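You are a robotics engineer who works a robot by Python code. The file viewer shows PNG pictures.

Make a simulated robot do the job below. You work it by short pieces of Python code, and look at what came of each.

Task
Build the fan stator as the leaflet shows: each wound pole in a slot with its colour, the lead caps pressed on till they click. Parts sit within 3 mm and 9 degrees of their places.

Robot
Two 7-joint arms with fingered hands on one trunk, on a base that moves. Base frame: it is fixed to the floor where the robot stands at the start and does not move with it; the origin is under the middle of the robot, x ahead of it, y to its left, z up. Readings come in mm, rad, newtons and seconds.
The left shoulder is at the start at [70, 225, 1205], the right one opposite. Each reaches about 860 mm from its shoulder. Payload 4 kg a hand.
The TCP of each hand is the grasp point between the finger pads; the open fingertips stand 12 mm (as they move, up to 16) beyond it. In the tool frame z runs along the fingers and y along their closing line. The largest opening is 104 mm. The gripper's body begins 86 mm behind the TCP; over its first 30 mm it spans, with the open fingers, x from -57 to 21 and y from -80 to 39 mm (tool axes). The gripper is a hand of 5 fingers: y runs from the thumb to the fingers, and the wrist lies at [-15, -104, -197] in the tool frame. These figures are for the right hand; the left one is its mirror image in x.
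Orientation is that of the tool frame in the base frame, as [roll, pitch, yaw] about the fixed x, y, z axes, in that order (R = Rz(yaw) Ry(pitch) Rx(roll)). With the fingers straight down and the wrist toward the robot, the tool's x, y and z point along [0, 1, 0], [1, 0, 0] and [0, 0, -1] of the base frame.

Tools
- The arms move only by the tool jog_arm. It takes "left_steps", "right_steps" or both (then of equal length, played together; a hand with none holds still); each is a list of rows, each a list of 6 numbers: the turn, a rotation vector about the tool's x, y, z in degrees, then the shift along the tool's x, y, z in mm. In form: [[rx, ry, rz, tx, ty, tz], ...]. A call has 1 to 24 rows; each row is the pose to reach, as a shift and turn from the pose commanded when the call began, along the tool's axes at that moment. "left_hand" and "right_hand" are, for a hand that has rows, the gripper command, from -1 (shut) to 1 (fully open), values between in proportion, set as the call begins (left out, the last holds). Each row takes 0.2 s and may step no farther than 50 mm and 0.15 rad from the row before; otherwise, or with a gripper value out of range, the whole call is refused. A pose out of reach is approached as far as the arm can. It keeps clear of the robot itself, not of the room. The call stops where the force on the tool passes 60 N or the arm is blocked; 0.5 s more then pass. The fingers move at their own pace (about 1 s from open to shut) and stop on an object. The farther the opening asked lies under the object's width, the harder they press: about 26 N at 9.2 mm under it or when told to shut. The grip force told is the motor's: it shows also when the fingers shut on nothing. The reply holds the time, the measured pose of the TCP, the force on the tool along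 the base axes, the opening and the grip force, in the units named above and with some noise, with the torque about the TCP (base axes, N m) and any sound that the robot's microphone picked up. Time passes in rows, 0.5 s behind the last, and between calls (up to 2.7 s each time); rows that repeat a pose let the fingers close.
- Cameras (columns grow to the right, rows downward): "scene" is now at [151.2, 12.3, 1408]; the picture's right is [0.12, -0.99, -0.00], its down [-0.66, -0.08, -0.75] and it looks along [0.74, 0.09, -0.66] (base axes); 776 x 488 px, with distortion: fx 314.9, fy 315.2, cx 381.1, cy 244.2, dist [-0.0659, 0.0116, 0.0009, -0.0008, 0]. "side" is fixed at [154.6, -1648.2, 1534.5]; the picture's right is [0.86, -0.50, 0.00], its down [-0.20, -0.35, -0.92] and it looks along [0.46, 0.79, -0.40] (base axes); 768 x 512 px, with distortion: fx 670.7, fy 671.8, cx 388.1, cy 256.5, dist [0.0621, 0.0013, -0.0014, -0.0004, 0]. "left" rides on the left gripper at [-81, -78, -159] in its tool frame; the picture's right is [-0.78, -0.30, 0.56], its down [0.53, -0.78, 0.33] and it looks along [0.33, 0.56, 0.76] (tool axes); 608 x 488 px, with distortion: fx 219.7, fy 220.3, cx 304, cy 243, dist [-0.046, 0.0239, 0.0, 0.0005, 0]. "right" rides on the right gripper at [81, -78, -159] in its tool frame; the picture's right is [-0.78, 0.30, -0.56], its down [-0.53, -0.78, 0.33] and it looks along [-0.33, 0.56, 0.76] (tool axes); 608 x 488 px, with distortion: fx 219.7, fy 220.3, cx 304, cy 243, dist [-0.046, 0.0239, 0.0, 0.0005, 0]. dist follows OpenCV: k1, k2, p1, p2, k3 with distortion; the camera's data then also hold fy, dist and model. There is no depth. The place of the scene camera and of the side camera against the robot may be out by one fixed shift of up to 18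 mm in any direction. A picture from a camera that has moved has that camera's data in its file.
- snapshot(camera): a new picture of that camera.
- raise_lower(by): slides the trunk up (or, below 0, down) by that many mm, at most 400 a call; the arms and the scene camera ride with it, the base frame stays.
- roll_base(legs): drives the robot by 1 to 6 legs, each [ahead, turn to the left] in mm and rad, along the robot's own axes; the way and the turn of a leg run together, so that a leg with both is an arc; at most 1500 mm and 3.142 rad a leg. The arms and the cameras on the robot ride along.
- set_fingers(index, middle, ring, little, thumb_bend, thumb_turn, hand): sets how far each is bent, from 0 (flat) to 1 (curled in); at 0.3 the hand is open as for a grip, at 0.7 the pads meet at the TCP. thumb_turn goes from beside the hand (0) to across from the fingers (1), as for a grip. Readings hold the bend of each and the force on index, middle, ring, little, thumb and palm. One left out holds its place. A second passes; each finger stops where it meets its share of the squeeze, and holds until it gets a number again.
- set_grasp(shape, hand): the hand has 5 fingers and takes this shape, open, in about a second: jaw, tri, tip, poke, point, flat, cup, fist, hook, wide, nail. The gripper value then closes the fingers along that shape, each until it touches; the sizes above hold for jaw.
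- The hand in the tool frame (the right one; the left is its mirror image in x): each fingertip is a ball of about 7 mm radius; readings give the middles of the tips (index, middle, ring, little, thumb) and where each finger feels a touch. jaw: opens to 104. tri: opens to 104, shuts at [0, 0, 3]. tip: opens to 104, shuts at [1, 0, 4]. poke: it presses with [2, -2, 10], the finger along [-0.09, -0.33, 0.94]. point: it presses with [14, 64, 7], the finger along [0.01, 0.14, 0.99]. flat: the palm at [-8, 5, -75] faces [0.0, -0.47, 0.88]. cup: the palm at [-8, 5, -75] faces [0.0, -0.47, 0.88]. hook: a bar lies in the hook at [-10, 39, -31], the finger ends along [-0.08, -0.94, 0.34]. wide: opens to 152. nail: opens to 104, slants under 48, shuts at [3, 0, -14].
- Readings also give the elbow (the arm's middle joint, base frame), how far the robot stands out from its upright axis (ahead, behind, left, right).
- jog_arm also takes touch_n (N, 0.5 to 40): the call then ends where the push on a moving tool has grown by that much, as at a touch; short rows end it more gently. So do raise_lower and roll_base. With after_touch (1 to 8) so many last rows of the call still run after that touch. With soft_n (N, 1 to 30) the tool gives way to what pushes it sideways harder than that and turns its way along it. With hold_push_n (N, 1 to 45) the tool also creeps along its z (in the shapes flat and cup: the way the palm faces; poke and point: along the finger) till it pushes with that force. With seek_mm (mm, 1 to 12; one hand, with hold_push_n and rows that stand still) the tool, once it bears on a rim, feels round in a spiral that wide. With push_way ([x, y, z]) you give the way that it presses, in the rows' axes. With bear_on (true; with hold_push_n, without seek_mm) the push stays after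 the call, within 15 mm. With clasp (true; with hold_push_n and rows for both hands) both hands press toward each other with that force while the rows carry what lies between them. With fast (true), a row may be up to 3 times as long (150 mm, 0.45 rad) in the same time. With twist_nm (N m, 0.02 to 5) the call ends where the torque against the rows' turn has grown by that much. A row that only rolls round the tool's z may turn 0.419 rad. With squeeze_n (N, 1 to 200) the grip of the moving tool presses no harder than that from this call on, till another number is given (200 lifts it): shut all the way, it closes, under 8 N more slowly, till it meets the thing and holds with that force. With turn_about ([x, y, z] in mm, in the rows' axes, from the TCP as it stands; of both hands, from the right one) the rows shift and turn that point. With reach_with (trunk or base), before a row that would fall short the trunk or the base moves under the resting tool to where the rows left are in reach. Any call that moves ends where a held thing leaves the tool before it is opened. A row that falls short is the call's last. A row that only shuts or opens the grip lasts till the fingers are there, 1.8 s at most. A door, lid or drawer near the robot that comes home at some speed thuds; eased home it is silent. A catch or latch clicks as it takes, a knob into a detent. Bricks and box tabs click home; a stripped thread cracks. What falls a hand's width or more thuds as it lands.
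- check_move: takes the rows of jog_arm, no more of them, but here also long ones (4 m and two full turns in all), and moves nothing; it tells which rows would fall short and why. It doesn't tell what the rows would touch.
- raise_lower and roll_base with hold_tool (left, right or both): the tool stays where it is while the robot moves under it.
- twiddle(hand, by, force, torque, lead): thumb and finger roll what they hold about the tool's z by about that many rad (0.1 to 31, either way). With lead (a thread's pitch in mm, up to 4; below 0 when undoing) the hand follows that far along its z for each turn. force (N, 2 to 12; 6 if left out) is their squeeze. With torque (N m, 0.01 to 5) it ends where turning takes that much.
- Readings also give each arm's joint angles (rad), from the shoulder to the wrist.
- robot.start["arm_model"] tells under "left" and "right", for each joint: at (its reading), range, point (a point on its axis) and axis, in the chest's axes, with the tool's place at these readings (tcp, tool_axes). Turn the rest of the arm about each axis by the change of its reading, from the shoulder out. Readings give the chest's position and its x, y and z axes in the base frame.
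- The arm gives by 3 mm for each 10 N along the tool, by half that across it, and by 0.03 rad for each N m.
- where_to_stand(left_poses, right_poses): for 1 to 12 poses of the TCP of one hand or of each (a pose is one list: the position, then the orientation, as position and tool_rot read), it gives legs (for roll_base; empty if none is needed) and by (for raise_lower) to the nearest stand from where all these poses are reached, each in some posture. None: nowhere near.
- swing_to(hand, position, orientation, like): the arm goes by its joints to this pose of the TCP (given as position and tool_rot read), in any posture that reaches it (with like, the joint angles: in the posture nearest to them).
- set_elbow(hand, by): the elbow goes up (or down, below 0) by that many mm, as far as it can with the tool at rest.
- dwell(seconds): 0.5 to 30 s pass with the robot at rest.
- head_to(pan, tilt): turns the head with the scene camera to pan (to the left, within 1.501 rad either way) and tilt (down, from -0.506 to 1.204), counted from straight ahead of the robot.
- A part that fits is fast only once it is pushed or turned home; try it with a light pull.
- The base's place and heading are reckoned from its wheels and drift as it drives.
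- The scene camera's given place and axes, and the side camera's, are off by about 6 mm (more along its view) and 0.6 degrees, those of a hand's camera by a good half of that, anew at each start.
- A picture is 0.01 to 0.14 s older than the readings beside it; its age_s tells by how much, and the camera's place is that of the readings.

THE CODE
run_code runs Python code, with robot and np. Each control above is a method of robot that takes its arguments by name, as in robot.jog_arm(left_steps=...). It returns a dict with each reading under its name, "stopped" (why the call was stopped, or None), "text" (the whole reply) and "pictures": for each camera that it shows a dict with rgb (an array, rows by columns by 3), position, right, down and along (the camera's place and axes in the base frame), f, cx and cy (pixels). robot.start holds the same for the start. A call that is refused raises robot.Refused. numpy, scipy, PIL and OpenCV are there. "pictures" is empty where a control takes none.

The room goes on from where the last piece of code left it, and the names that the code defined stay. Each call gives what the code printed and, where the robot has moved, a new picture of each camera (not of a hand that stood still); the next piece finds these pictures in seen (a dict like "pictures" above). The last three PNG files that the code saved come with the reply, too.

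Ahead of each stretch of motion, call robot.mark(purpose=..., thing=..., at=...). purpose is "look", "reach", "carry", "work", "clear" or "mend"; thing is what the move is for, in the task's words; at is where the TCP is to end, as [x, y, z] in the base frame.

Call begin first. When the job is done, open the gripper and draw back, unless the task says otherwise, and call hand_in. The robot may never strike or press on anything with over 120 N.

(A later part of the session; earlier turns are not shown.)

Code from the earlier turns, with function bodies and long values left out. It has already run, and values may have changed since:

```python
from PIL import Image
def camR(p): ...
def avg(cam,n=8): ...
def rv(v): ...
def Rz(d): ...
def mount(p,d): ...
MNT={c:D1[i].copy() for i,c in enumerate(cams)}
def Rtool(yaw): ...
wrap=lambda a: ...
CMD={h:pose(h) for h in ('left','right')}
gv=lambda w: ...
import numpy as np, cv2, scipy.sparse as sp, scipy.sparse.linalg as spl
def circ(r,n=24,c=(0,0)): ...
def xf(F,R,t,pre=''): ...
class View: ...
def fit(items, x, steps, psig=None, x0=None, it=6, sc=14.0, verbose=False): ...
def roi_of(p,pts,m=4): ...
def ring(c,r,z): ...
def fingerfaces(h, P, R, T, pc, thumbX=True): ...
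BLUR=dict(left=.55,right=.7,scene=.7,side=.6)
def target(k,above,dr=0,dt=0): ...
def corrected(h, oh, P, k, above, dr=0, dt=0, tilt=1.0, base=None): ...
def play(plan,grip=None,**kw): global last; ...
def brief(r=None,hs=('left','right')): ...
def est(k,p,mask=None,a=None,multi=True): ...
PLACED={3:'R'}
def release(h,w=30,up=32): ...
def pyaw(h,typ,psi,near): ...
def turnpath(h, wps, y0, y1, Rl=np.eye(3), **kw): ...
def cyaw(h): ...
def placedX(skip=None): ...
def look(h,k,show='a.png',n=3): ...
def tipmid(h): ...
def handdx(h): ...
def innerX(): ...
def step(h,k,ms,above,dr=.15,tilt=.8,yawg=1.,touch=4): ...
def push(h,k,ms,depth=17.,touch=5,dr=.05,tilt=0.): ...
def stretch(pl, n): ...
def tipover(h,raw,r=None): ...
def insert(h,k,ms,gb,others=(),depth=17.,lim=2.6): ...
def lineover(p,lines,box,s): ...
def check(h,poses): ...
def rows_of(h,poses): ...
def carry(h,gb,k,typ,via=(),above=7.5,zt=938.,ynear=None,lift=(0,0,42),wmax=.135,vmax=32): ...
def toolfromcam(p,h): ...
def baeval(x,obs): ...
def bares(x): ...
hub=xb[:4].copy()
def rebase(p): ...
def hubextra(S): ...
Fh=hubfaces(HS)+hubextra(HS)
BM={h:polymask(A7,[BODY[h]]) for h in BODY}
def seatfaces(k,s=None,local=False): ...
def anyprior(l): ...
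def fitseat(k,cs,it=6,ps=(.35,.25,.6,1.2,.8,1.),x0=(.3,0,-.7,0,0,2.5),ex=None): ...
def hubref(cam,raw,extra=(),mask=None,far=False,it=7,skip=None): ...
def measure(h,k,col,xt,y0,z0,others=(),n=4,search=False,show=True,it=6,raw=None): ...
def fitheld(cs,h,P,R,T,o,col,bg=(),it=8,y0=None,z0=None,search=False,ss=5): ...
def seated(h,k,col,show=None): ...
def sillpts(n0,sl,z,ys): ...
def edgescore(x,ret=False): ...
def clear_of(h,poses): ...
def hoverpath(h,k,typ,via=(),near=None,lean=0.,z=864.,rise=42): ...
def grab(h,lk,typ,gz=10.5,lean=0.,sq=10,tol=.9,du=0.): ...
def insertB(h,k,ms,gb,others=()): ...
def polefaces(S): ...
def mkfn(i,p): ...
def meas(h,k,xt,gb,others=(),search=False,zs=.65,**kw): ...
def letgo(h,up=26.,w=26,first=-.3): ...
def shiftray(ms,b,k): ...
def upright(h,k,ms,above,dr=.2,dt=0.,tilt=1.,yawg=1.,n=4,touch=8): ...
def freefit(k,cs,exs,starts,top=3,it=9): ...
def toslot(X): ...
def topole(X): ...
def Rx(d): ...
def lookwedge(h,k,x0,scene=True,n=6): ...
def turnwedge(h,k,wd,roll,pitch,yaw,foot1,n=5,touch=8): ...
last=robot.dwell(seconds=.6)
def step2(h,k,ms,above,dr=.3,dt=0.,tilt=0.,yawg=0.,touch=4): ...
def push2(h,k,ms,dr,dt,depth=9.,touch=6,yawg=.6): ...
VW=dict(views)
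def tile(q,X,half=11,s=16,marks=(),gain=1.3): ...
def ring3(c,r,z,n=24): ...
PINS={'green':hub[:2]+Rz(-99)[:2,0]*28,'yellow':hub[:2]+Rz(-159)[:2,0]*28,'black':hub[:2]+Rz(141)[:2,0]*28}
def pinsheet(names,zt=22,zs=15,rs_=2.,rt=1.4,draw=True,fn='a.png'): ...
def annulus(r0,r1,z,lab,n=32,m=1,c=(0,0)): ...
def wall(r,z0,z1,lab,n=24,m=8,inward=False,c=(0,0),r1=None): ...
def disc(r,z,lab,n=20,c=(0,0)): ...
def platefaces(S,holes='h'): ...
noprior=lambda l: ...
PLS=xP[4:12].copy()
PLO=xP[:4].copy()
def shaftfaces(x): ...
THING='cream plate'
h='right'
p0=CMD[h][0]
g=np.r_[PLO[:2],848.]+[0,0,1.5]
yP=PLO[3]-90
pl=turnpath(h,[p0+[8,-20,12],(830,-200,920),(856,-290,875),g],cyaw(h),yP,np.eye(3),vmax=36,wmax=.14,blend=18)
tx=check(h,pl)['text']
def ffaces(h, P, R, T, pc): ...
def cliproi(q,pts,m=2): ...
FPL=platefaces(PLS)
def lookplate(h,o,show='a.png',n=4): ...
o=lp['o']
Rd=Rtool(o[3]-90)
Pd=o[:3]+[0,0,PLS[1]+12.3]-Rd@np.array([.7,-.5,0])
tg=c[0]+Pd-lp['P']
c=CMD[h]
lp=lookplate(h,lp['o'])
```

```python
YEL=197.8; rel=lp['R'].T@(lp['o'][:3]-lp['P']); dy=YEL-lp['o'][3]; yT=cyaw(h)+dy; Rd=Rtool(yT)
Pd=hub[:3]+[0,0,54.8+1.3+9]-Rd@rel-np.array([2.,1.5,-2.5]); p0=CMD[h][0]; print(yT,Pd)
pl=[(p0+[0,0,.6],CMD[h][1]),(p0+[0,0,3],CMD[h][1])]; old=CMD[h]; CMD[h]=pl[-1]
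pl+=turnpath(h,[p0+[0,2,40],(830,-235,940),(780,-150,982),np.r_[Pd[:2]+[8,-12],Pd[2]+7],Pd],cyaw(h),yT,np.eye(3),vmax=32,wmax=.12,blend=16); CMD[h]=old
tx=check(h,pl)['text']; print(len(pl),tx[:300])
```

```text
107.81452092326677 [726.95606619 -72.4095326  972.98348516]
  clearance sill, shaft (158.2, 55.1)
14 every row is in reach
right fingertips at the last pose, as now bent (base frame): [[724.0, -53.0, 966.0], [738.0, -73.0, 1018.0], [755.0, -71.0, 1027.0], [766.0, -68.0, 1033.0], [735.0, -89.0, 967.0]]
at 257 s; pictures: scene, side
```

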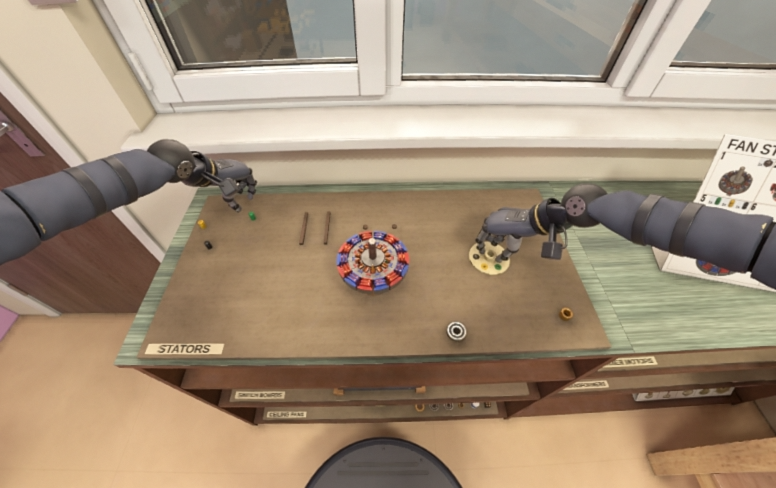

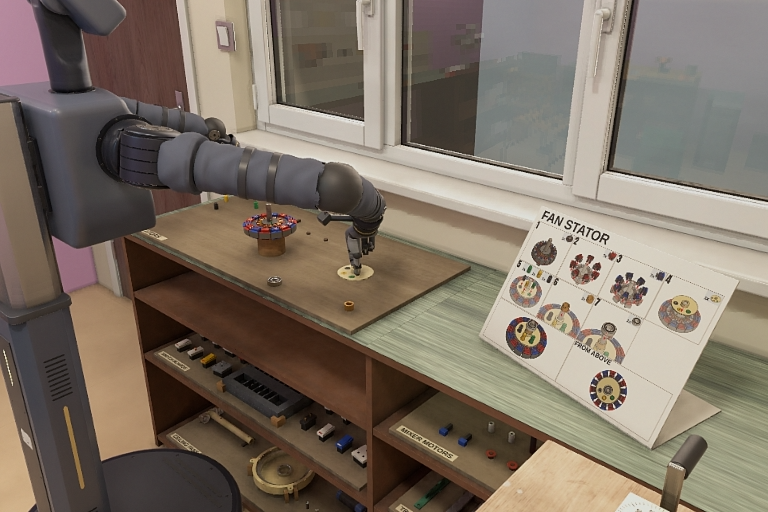

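```python
def tiltR(o): return rv(np.radians([o[4],o[5],0]))@Rz(o[3])
def measplate(h,o,others=('scene',),n=6,show=True,pins=False):
    raw=avg(h,n); p=mount(raw,MNT[h]); P,R=toolfromcam(p,h); T=last[h+'_fingertips']
    if len(o)==3: o=np.r_[P+R@o,cyaw(h)+90,0,0]; own=True
    else: o=np.r_[P+R@o[:3],o[3:]]
    blk=xf(disc(49,2.,'X',24)+wall(15,0,14,'X')+disc(15,14,'X'),tiltR(o),o[:3]); cs=[]
    C,oh,Hm,vh=hubref(h,raw,blk+ffaces(h,P,R,T,p['position'])); P0,R0=P,R; P,R=toolfromcam(C,h); cs.append((h,C)); o[:3]=P+R@(R0.T@(o[:3]-P0))
    for c in others:
        rw=avg(c,n+4); cs.append((c,hubref(c,rw,blk+ffaces(h,P,R,T,rw['position']),far=True)[0]))
    bg=xf(Fh,Rz(hub[3]),hub[:3])+sum([seatfaces(q) for q in PLACED],[])+xf(wall(8,0,55,'X')+disc(8,55,'X'),np.eye(3),hub[:3]); items=[]
    for c in PINS.values(): bg+=xf(wall(2.6,0,22.5,'X',8)+disc(2.6,22.5,'X',8),np.eye(3),np.r_[c,hub[2]])
    for nm,q in cs:
        v=View(q,cliproi(q,np.vstack([ring(o,48,o[2]),ring(o,14,o[2]+14)])),ss=3,cell=6,blur=BLUR[nm],mask=BM.get(nm)); ex=ffaces(h,P,R,T,q['position'])+bg
        items.append((v,lambda x,q=q,ex=ex:(xf(FPL,tiltR(x),x[:3])+ex,camR(q),q['position']),list(range(6)),anyprior))
    x,Hm=fit(items,o,[.35,.35,.4,.7,.8,.8],[5,5,5,10,6,6],it=7,sc=18); Rp=tiltR(x); b=x[:3]-Rp[:,2]*1.3-hub[:3]
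    print('hub err',(oh-np.r_[hub,0,0]).round(2),'tool-cmd',(P-CMD[h][0]).round(1),'in tool',(R.T@(x[:3]-P)).round(2),'cost',[round(i[0].cost,2) for i in items],'sd',np.sqrt(np.diag(np.linalg.inv(Hm))).round(2))
    print('plate bottom centre from hub',b.round(2),'yaw err %.2f'%wrap(x[3]-YEL),'tilt',x[4:].round(1))
    if show:
        Image.fromarray(np.hstack(items[0][0].show(7,1.))).save('a.png')
        if others: Image.fromarray(np.hstack(items[1][0].show(12,1.))).save('b.png')
    return dict(o=x,b=b,P=P,R=R,xt=np.r_[R.T@(x[:3]-P),x[3:]],C=C,cs=cs)
PINS={k:hub[:2]+Rz(a_)[:2,0]*30.1 for k,a_ in (('green',-102.2),('yellow',-162.2),('black',137.8))}
robot.mark(purpose='carry',thing=THING,at=[float(hub[0]),float(hub[1]),float(hub[2]+20)])
play({h:pl}); brief(hs=[h]); print(last['right_finger forces'],last.get('right_touch'))
mp=measplate(h,rel)
```

```text
t 260.7 right [728.2 -72.  972.3] yaw 107.6 F [-0.5, 0.8, 0.2] w 21.1 g 4.8 tips [-0.2, 16.1, 3.4] [0.5, -18.1, 3.0]
[5.1, 0.1, 0.0, 0.1, 5.1, 0.0] [[-1.4, 11.6, 4.1], None, None, None, [-1.0, -13.5, 2.8]]
hub err [ 0.65 -1.1  -0.88  0.03  0.11 -0.13] tool-cmd [ 0.8  2.3 -1.9] in tool [ 0.28 -2.38 11.28] cost [0.26, 0.32] sd [0.05 0.07 0.12 0.1  0.16 0.2 ]
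plate bottom centre from hub [-0.3  -0.34 65.14] yaw err -0.47 tilt [-0.7 -1.1]
at 261 s; pictures: scene, right, side, a.png, b.png
```

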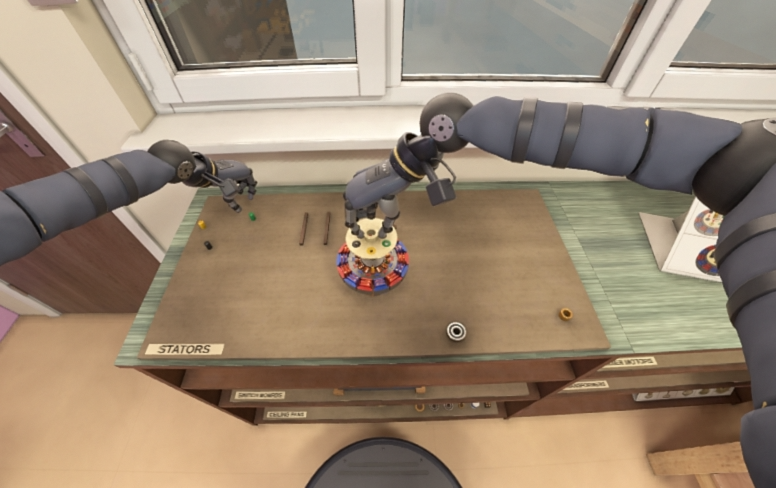

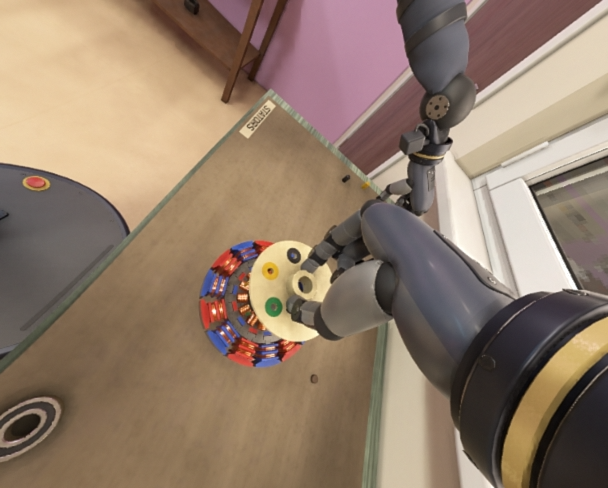

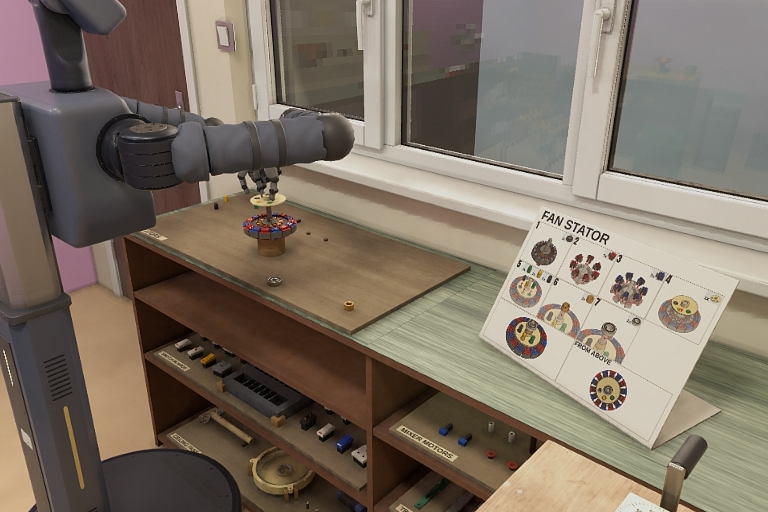

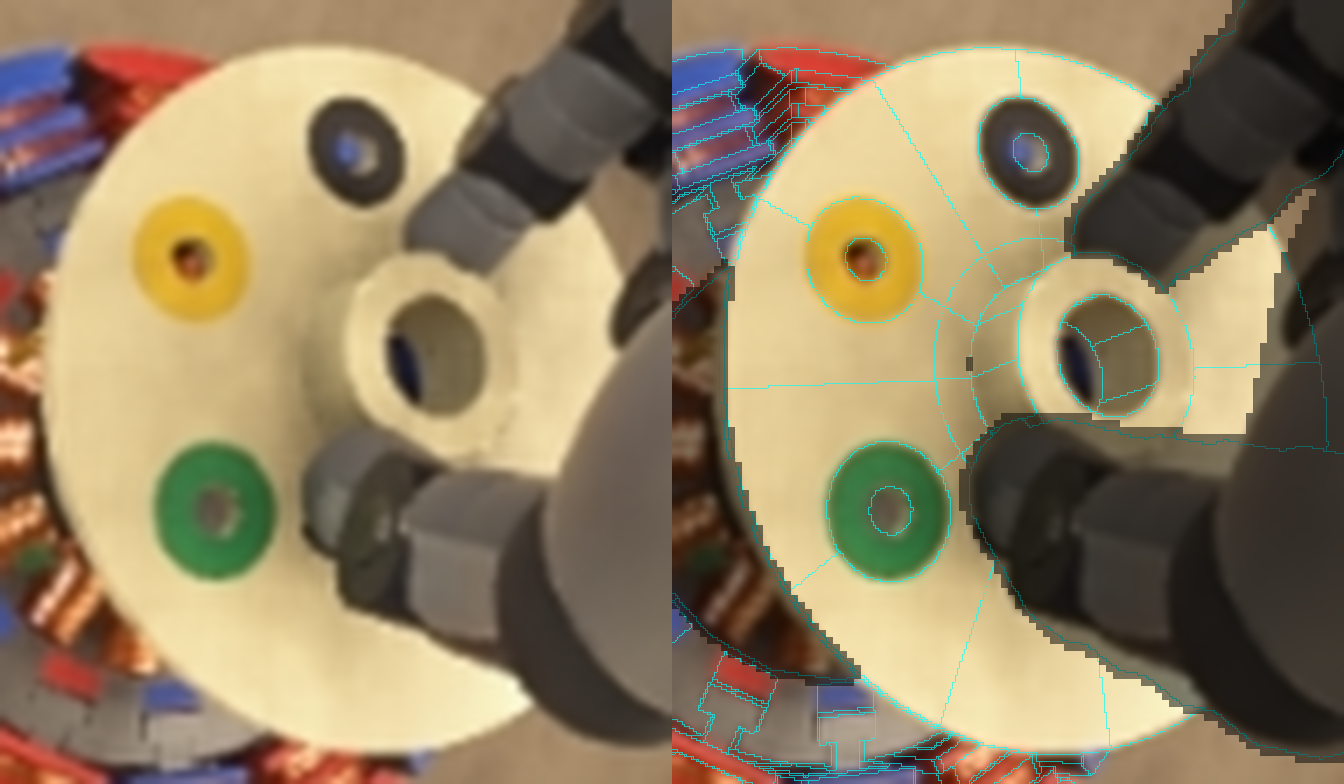

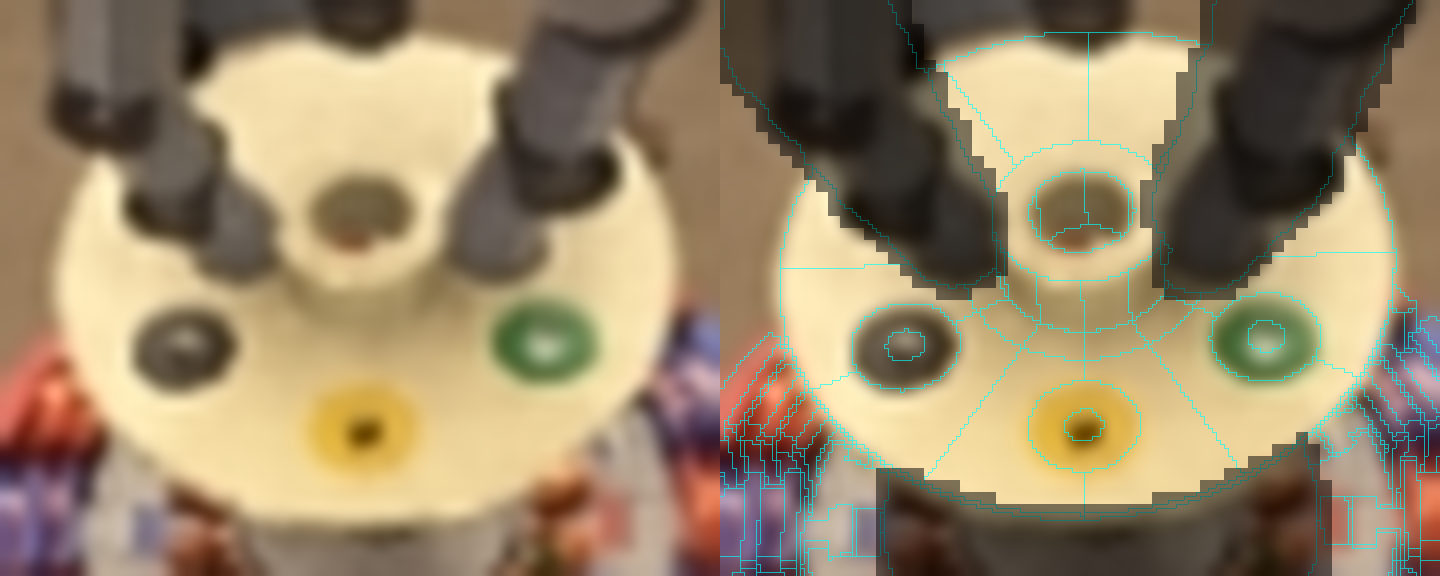

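```python
def lowerplate(h,mp,zs,touch=4,yawg=1.,latg=1.,tilt=0.,tgt=(0,0)):
    c=CMD[h]; o=mp['o']; bc=hub[:3]+mp['b']; D=rv(np.radians(-tilt*np.r_[o[4:],0]))@Rz(-wrap(o[3]-YEL)*yawg); rows=[]
    for z in zs:
        Pn=np.r_[bc[:2]+(hub[:2]+np.array(tgt)-bc[:2])*latg,hub[2]+z]+D@(mp['P']-bc); rows.append((c[0]+Pn-mp['P'],D@c[1]))
    play({h:rows},touch_n=touch); brief(hs=[h]); print(last[h+'_finger forces'],last.get(h+'_touch'))
    xt=mp['xt'].copy(); xt[3]-=wrap(o[3]-YEL)*yawg; xt[4:]*=1-tilt; return xt
xt=lowerplate(h,mp,[61,57.5,55,52.5,49,44,39,34,29.5,26],tilt=.6,tgt=(-.1,-.1))
mp=measplate(h,xt)
```

```text
t 263.2 right [729.2 -71.8 932.7] yaw 108.1 F [-3.7, -2.2, 0.8] w 20.4 g 7.0 tips [-0.2, 16.1, 3.4] [0.5, -20.3, 3.2]
[5.1, 0.0, 0.0, 0.0, 5.9, 0.0] [[-1.2, 13.4, 4.2], None, None, None, [0.5, -14.8, 4.0]]
hub err [ 1.43  0.08 -1.35 -0.    0.08 -0.04] tool-cmd [ 1.5  2.2 -3.3] in tool [ 1.09 -2.57 11.04] cost [0.29, 0.37] sd [0.04 0.07 0.13 0.1  0.14 0.22]
plate bottom centre from hub [-0.13 -0.58 24.91] yaw err 0.81 tilt [ 0.3 -0.1]
at 263 s; pictures: scene, right, side, a.png, b.png
```

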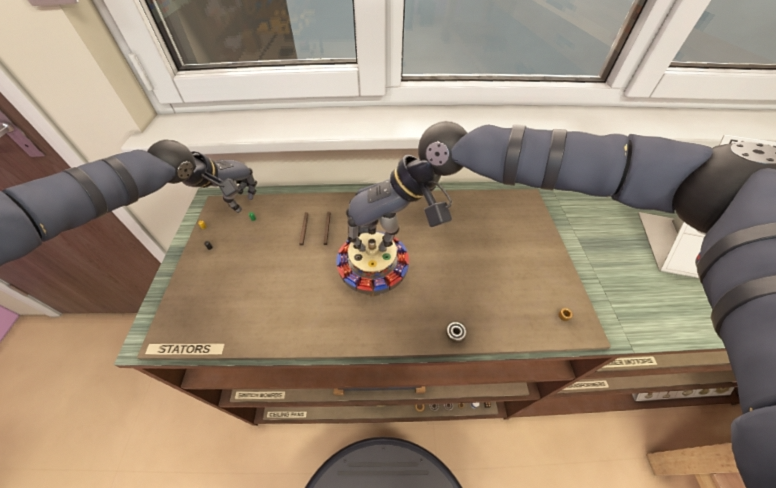

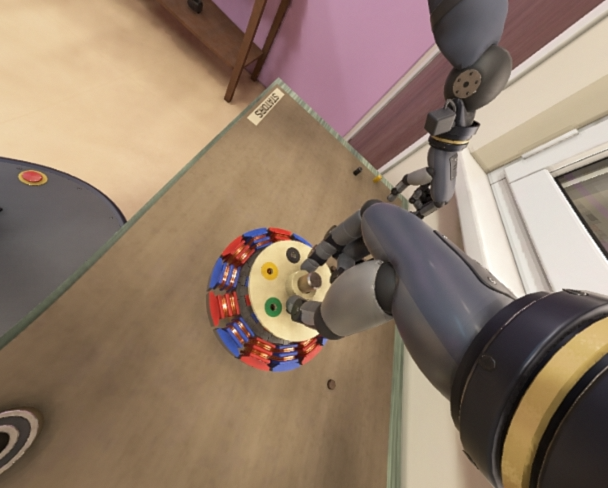

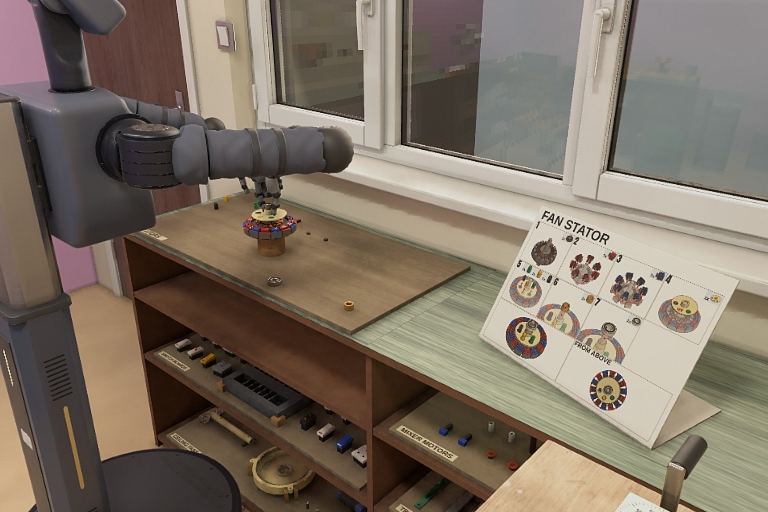

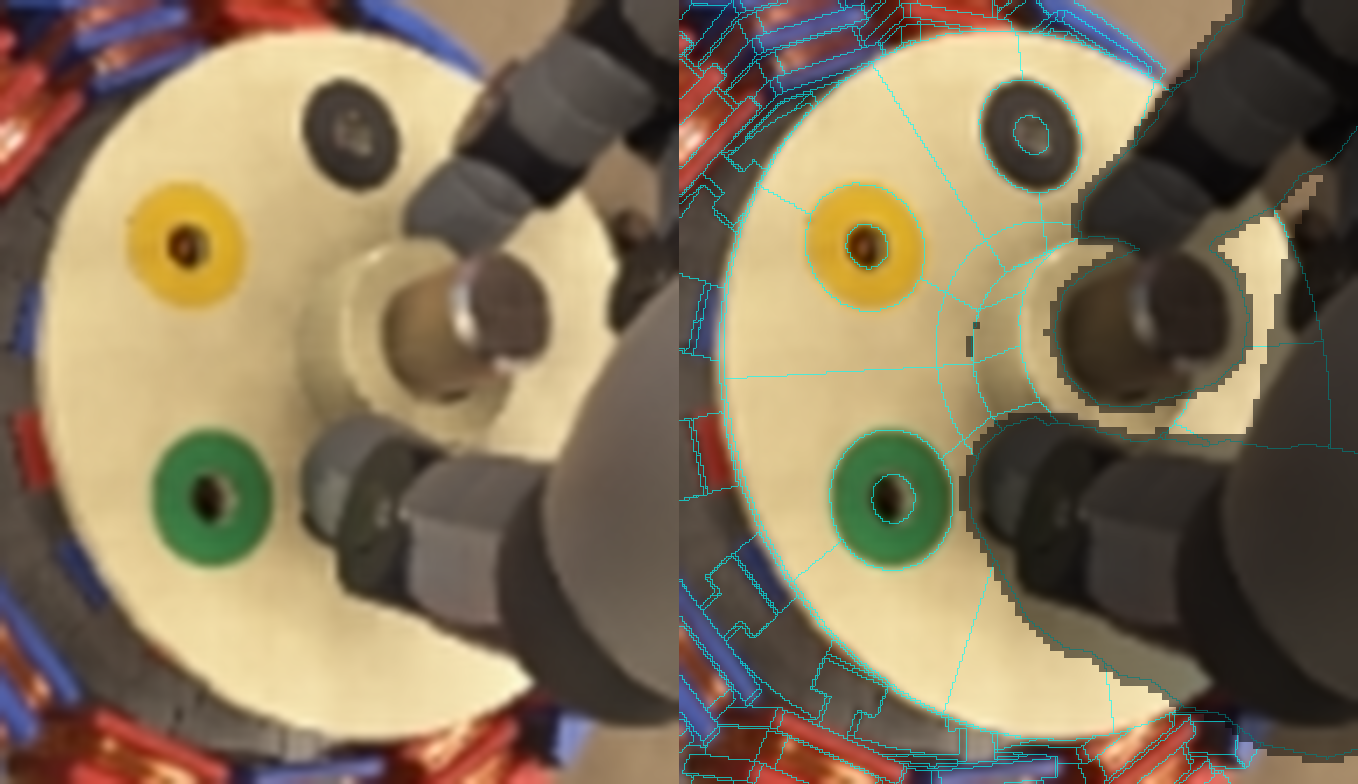

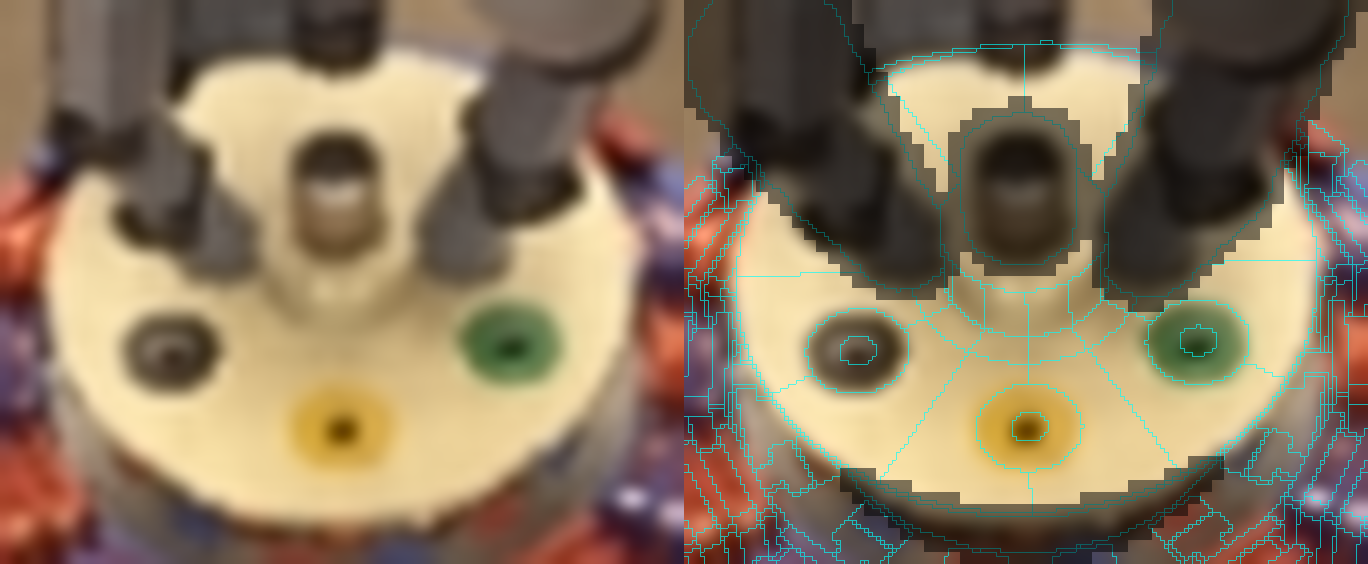

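```python
xt=lowerplate(h,mp,[24,22.5,21,19,17,15,13,11,9,7.5,6,4.5,3,1.5],touch=6,yawg=.8,tgt=(mp['b'][0]-1.0,mp['b'][1]-.6))
mp=measplate(h,xt)
```

```text
t 266.3 right [729.1 -71.6 915.2] yaw 107.7 F [1.0, 1.3, 2.2] w 19.3 g 10.2 tips [-0.7, 15.5, 4.0] [1.0, -19.5, 2.9]
STOPPED: stopped in row 13 (right hand): the force on the tool changed by as much as was asked; the commanded pose now lies on the row's line, as far along as 
[8.9, 3.7, 0.0, 0.0, 9.2, 0.0] [[-0.6, 12.2, 4.2], [-4.9, 3.0, -31.6], None, None, [0.2, -15.0, 3.2]]
hub err [ 1.06  0.27 -0.94  0.03  0.09 -0.12] tool-cmd [ 2.4  2.8 -2.2] in tool [ 1.02 -2.43 11.17] cost [0.32, 0.35] sd [0.05 0.08 0.14 0.11 0.18 0.25]
plate bottom centre from hub [-0.2  -0.49  8.35] yaw err -0.85 tilt [ 0.1 -0.1]
at 266 s; pictures: scene, right, side, a.png, b.png
```

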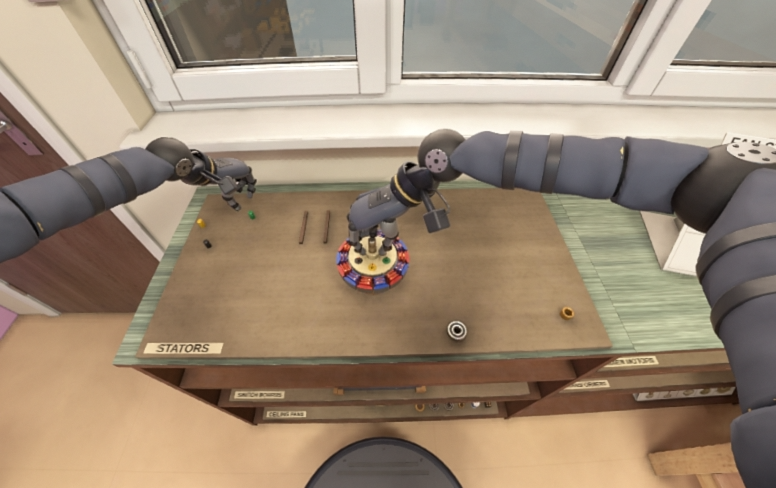

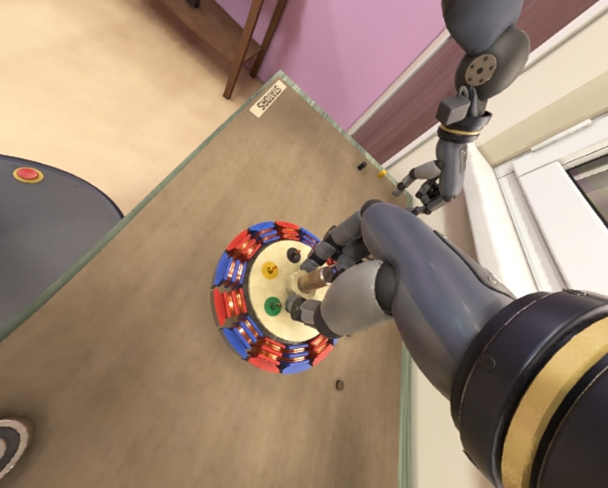

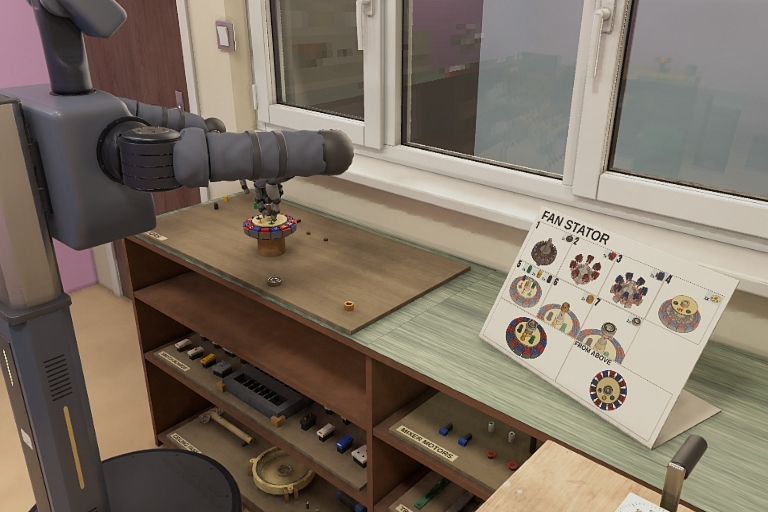

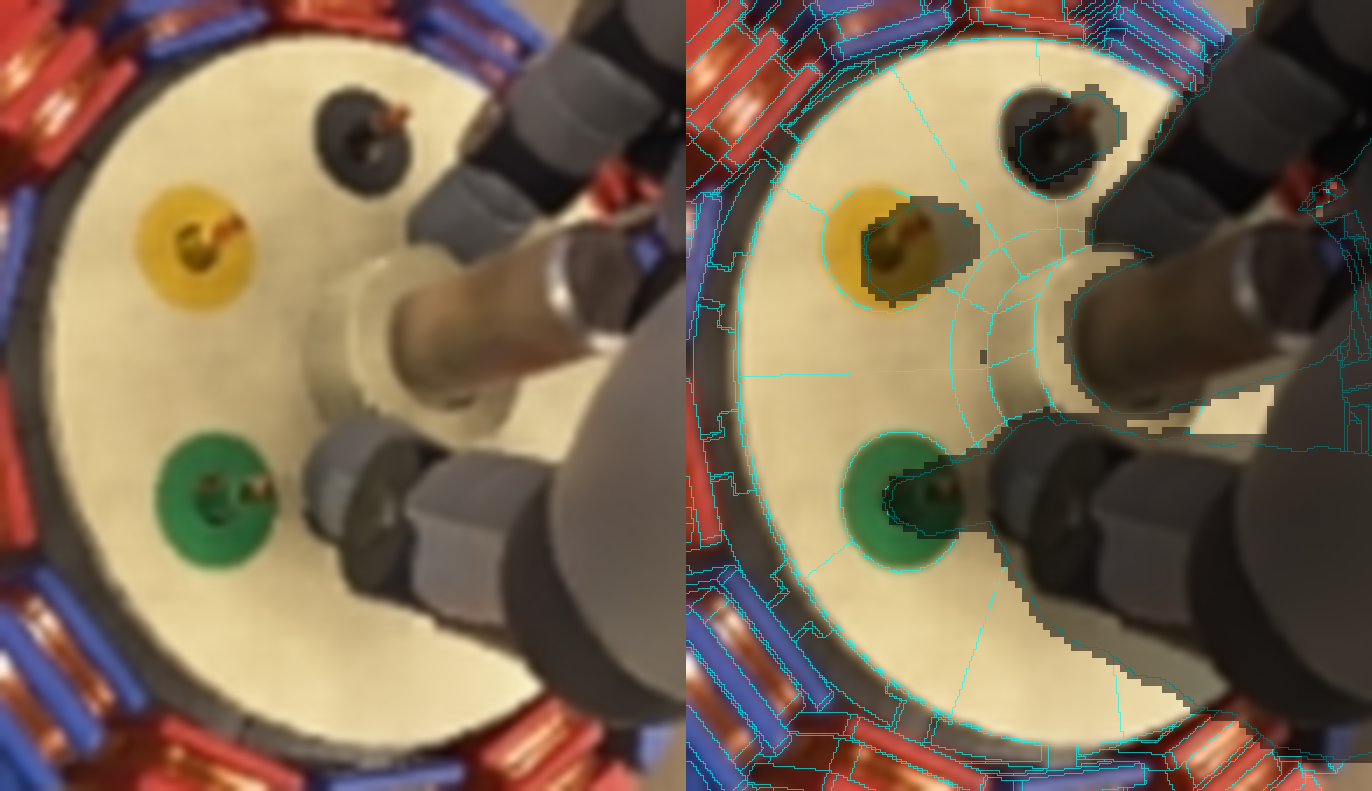

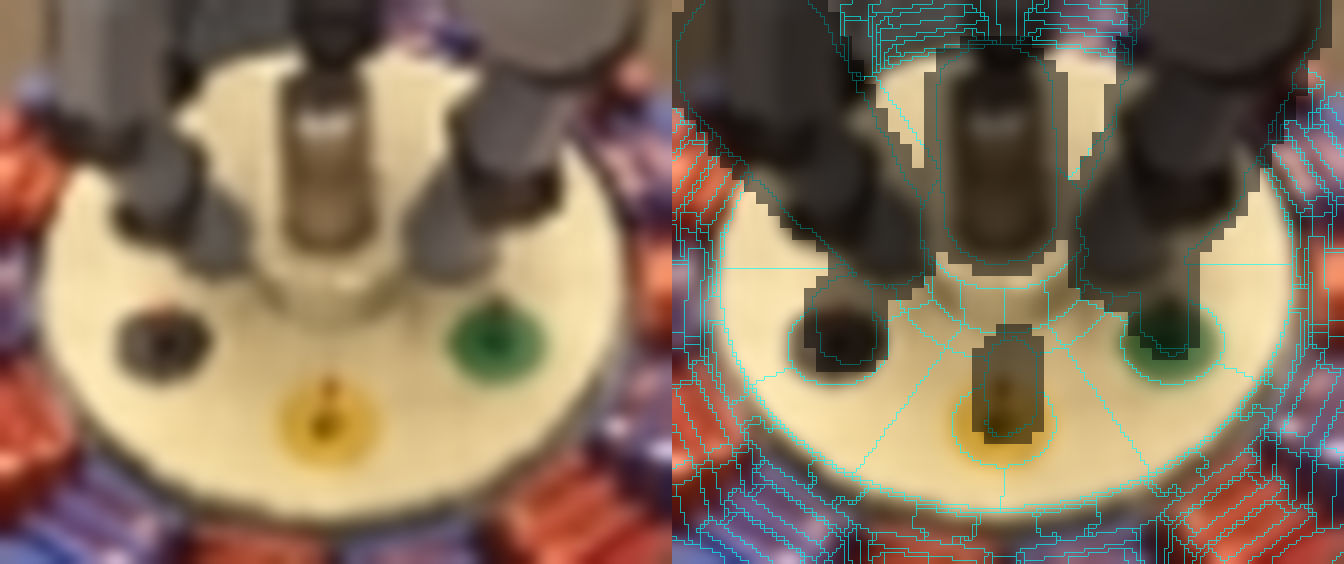

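```python
p,R=CMD[h]; robot.mark(purpose='clear',thing=THING,at=[float(v) for v in p+[0,0,55]])
play({h:[(p+[0,0,z],R) for z in (.8,1.5,6,22,42,55)]},{h:gv(35)}); brief(hs=[h])
def measplate0(h,o=None,others=('scene',),**kw):
    raw=avg(h,1); p=mount(raw,MNT[h]); P,R=toolfromcam(p,h); o=np.r_[hub[:3]+[0,0,6.5],YEL,0,0] if o is None else o
    return measplate(h,np.r_[R.T@(o[:3]+[1,0,-1]-P),o[3:]],others=others,**kw)
mp=measplate0(h)
```

```text
t 269.1 right [727.7 -73.5 970.3] yaw 107.6 F [-0.6, -0.8, -0.7] w 33.1 g 0.0 tips [0.2, 25.5, 3.6] [-0.7, -26.0, 3.4]
hub err [ 0.73  0.16 -1.12  0.01  0.1  -0.08] tool-cmd [ 1.6  1.3 -1.5] in tool [-0.91 -2.18 67.45] cost [0.22, 0.24] sd [0.05 0.07 0.14 0.14 0.16 0.19]
plate bottom centre from hub [-0.11 -0.45  7.73] yaw err -1.48 tilt [ 0.4 -0.5]
at 269 s; pictures: scene, right, side, a.png, b.png
```

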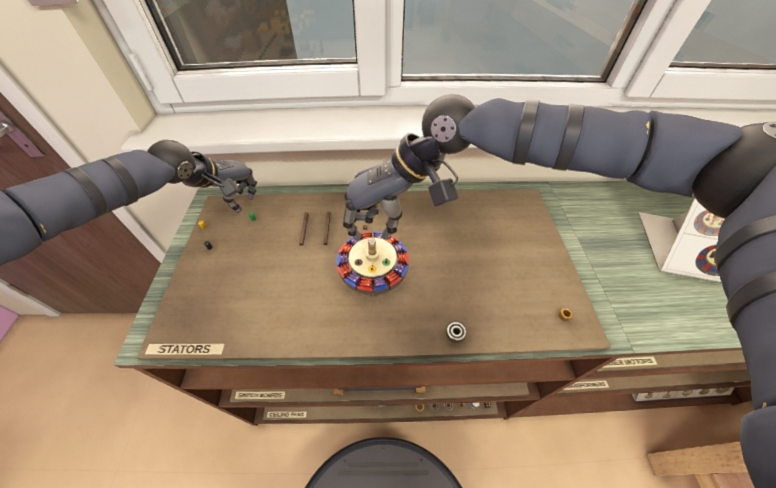

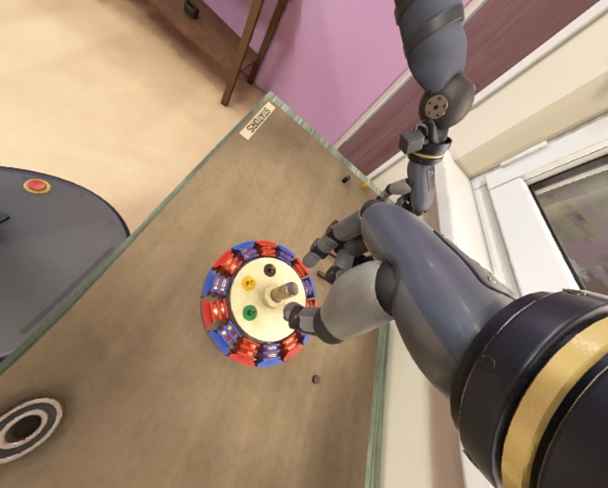

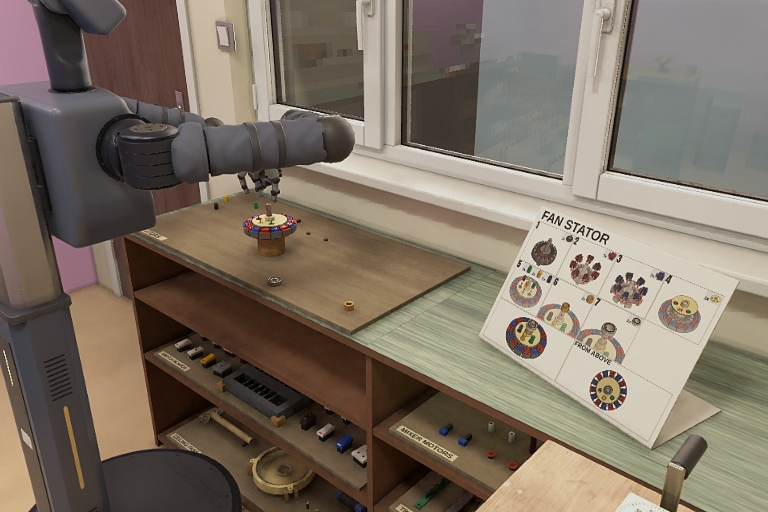

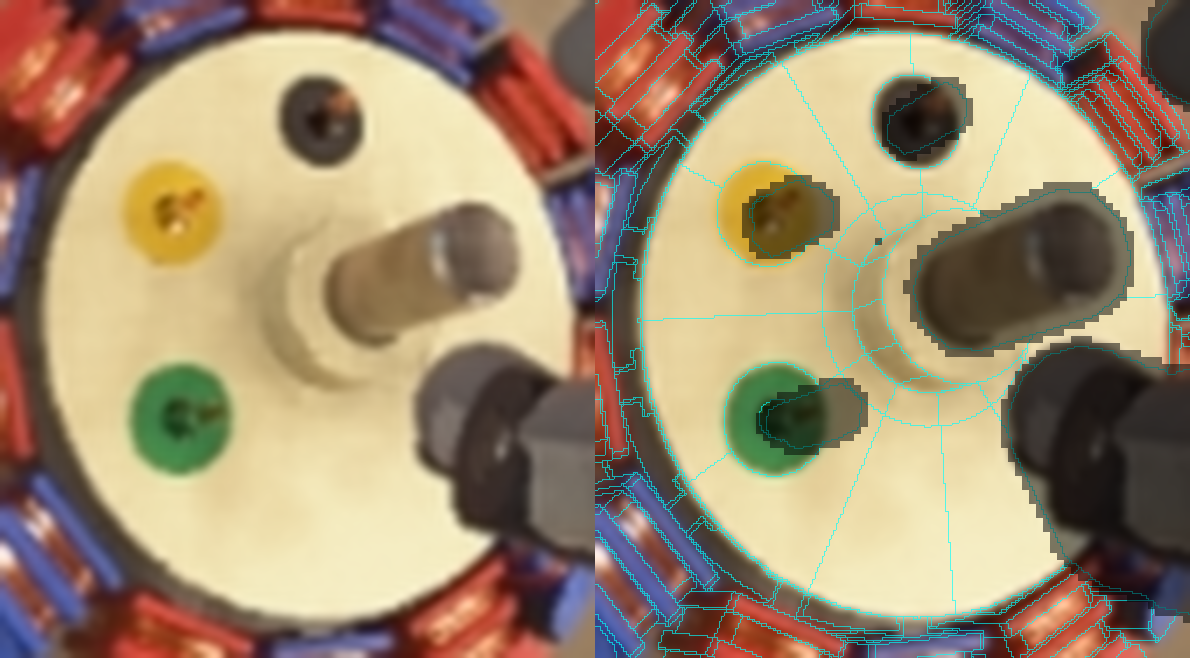

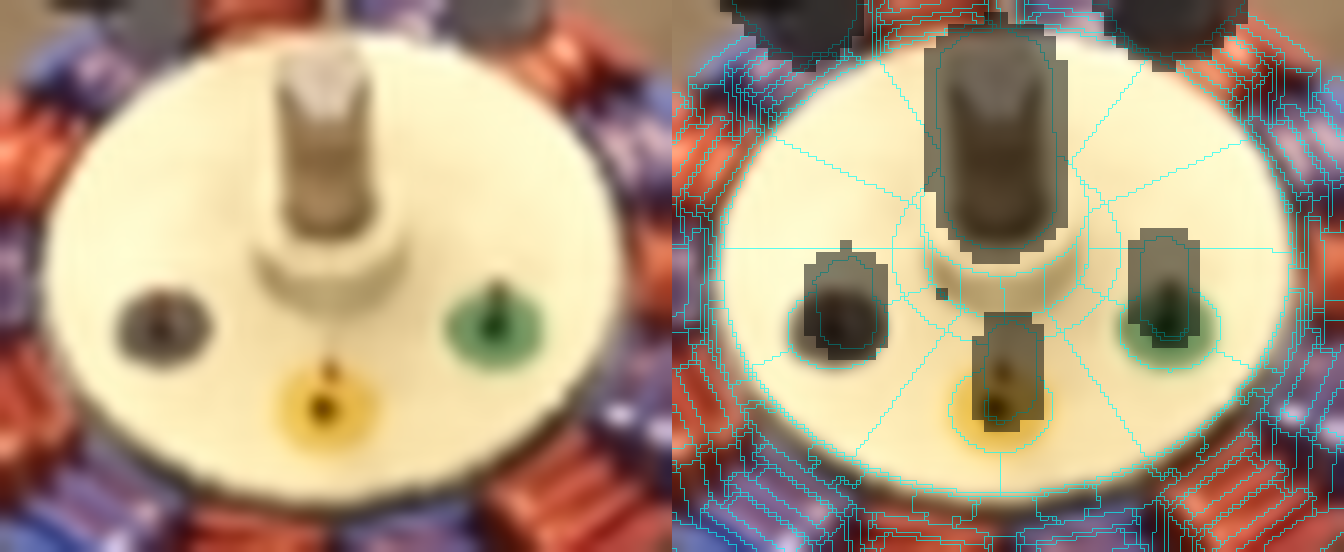

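```python
PLATE=mp['o'].copy(); CPL=mp['C']; CPS=mp['cs'][1][1]
items=[]; sv=['CT4','CT5','Cl','Crr','CS5']
def bossfaces(x):
    return xf(annulus(8,x[0]-3,x[1],'Bi',48,12)+annulus(x[0]-3,x[0],x[1],'Bo',48,12)+wall(x[0],0,x[1],'Bw',48,12)+wall(9,x[1],56,'X')+disc(9,56,'X')+annulus(x[0]+2.,60,x[1]-1.5,'X',48),np.eye(3),hub[:3]+[x[2],x[3],0])
for nm in sv:
    q=VW[nm]; v=View(q,roi_of(q,ring(hub,25,hub[2]+6),1),ss=4,cell=4,blur=.6)
    items.append((v,lambda x,q=q:(bossfaces(x),camR(q),q['position']),list(range(4)),noprior))
for h0 in (5.,8.):
    xb,Hm=fit(items,np.array([21.5,h0,0,0]),[.2,.3,.2,.2],[3,5,.15,.15],it=8,sc=18); print(xb.round(2),np.sqrt(np.diag(np.linalg.inv(Hm))).round(2),[round(i[0].cost,2) for i in items])
ims=[]
for nm in ['CT4','Cl','C12','C6','C']:
    q=VW[nm]; ims.append(tile(q,hub[:3]+[0,0,6],half=36,s=8,marks=[(ring3(hub[:2],xb[0],hub[2]+xb[1],48),(0,255,255))])[0])
ims.append(ims[-1]*0); Image.fromarray(np.vstack([np.hstack(ims[:3]),np.hstack(ims[3:])])).save('a.png')
```

```text
[21.51  3.87 -0.08  0.03] [0.08 0.3  0.08 0.1 ] [0.07, 0.06, 0.1, 0.09, 0.12]
[20.01  3.35  0.06 -0.08] [0.13 0.49 0.1  0.12] [0.05, 0.04, 0.08, 0.09, 0.08]
at 269 s; pictures: a.png
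```

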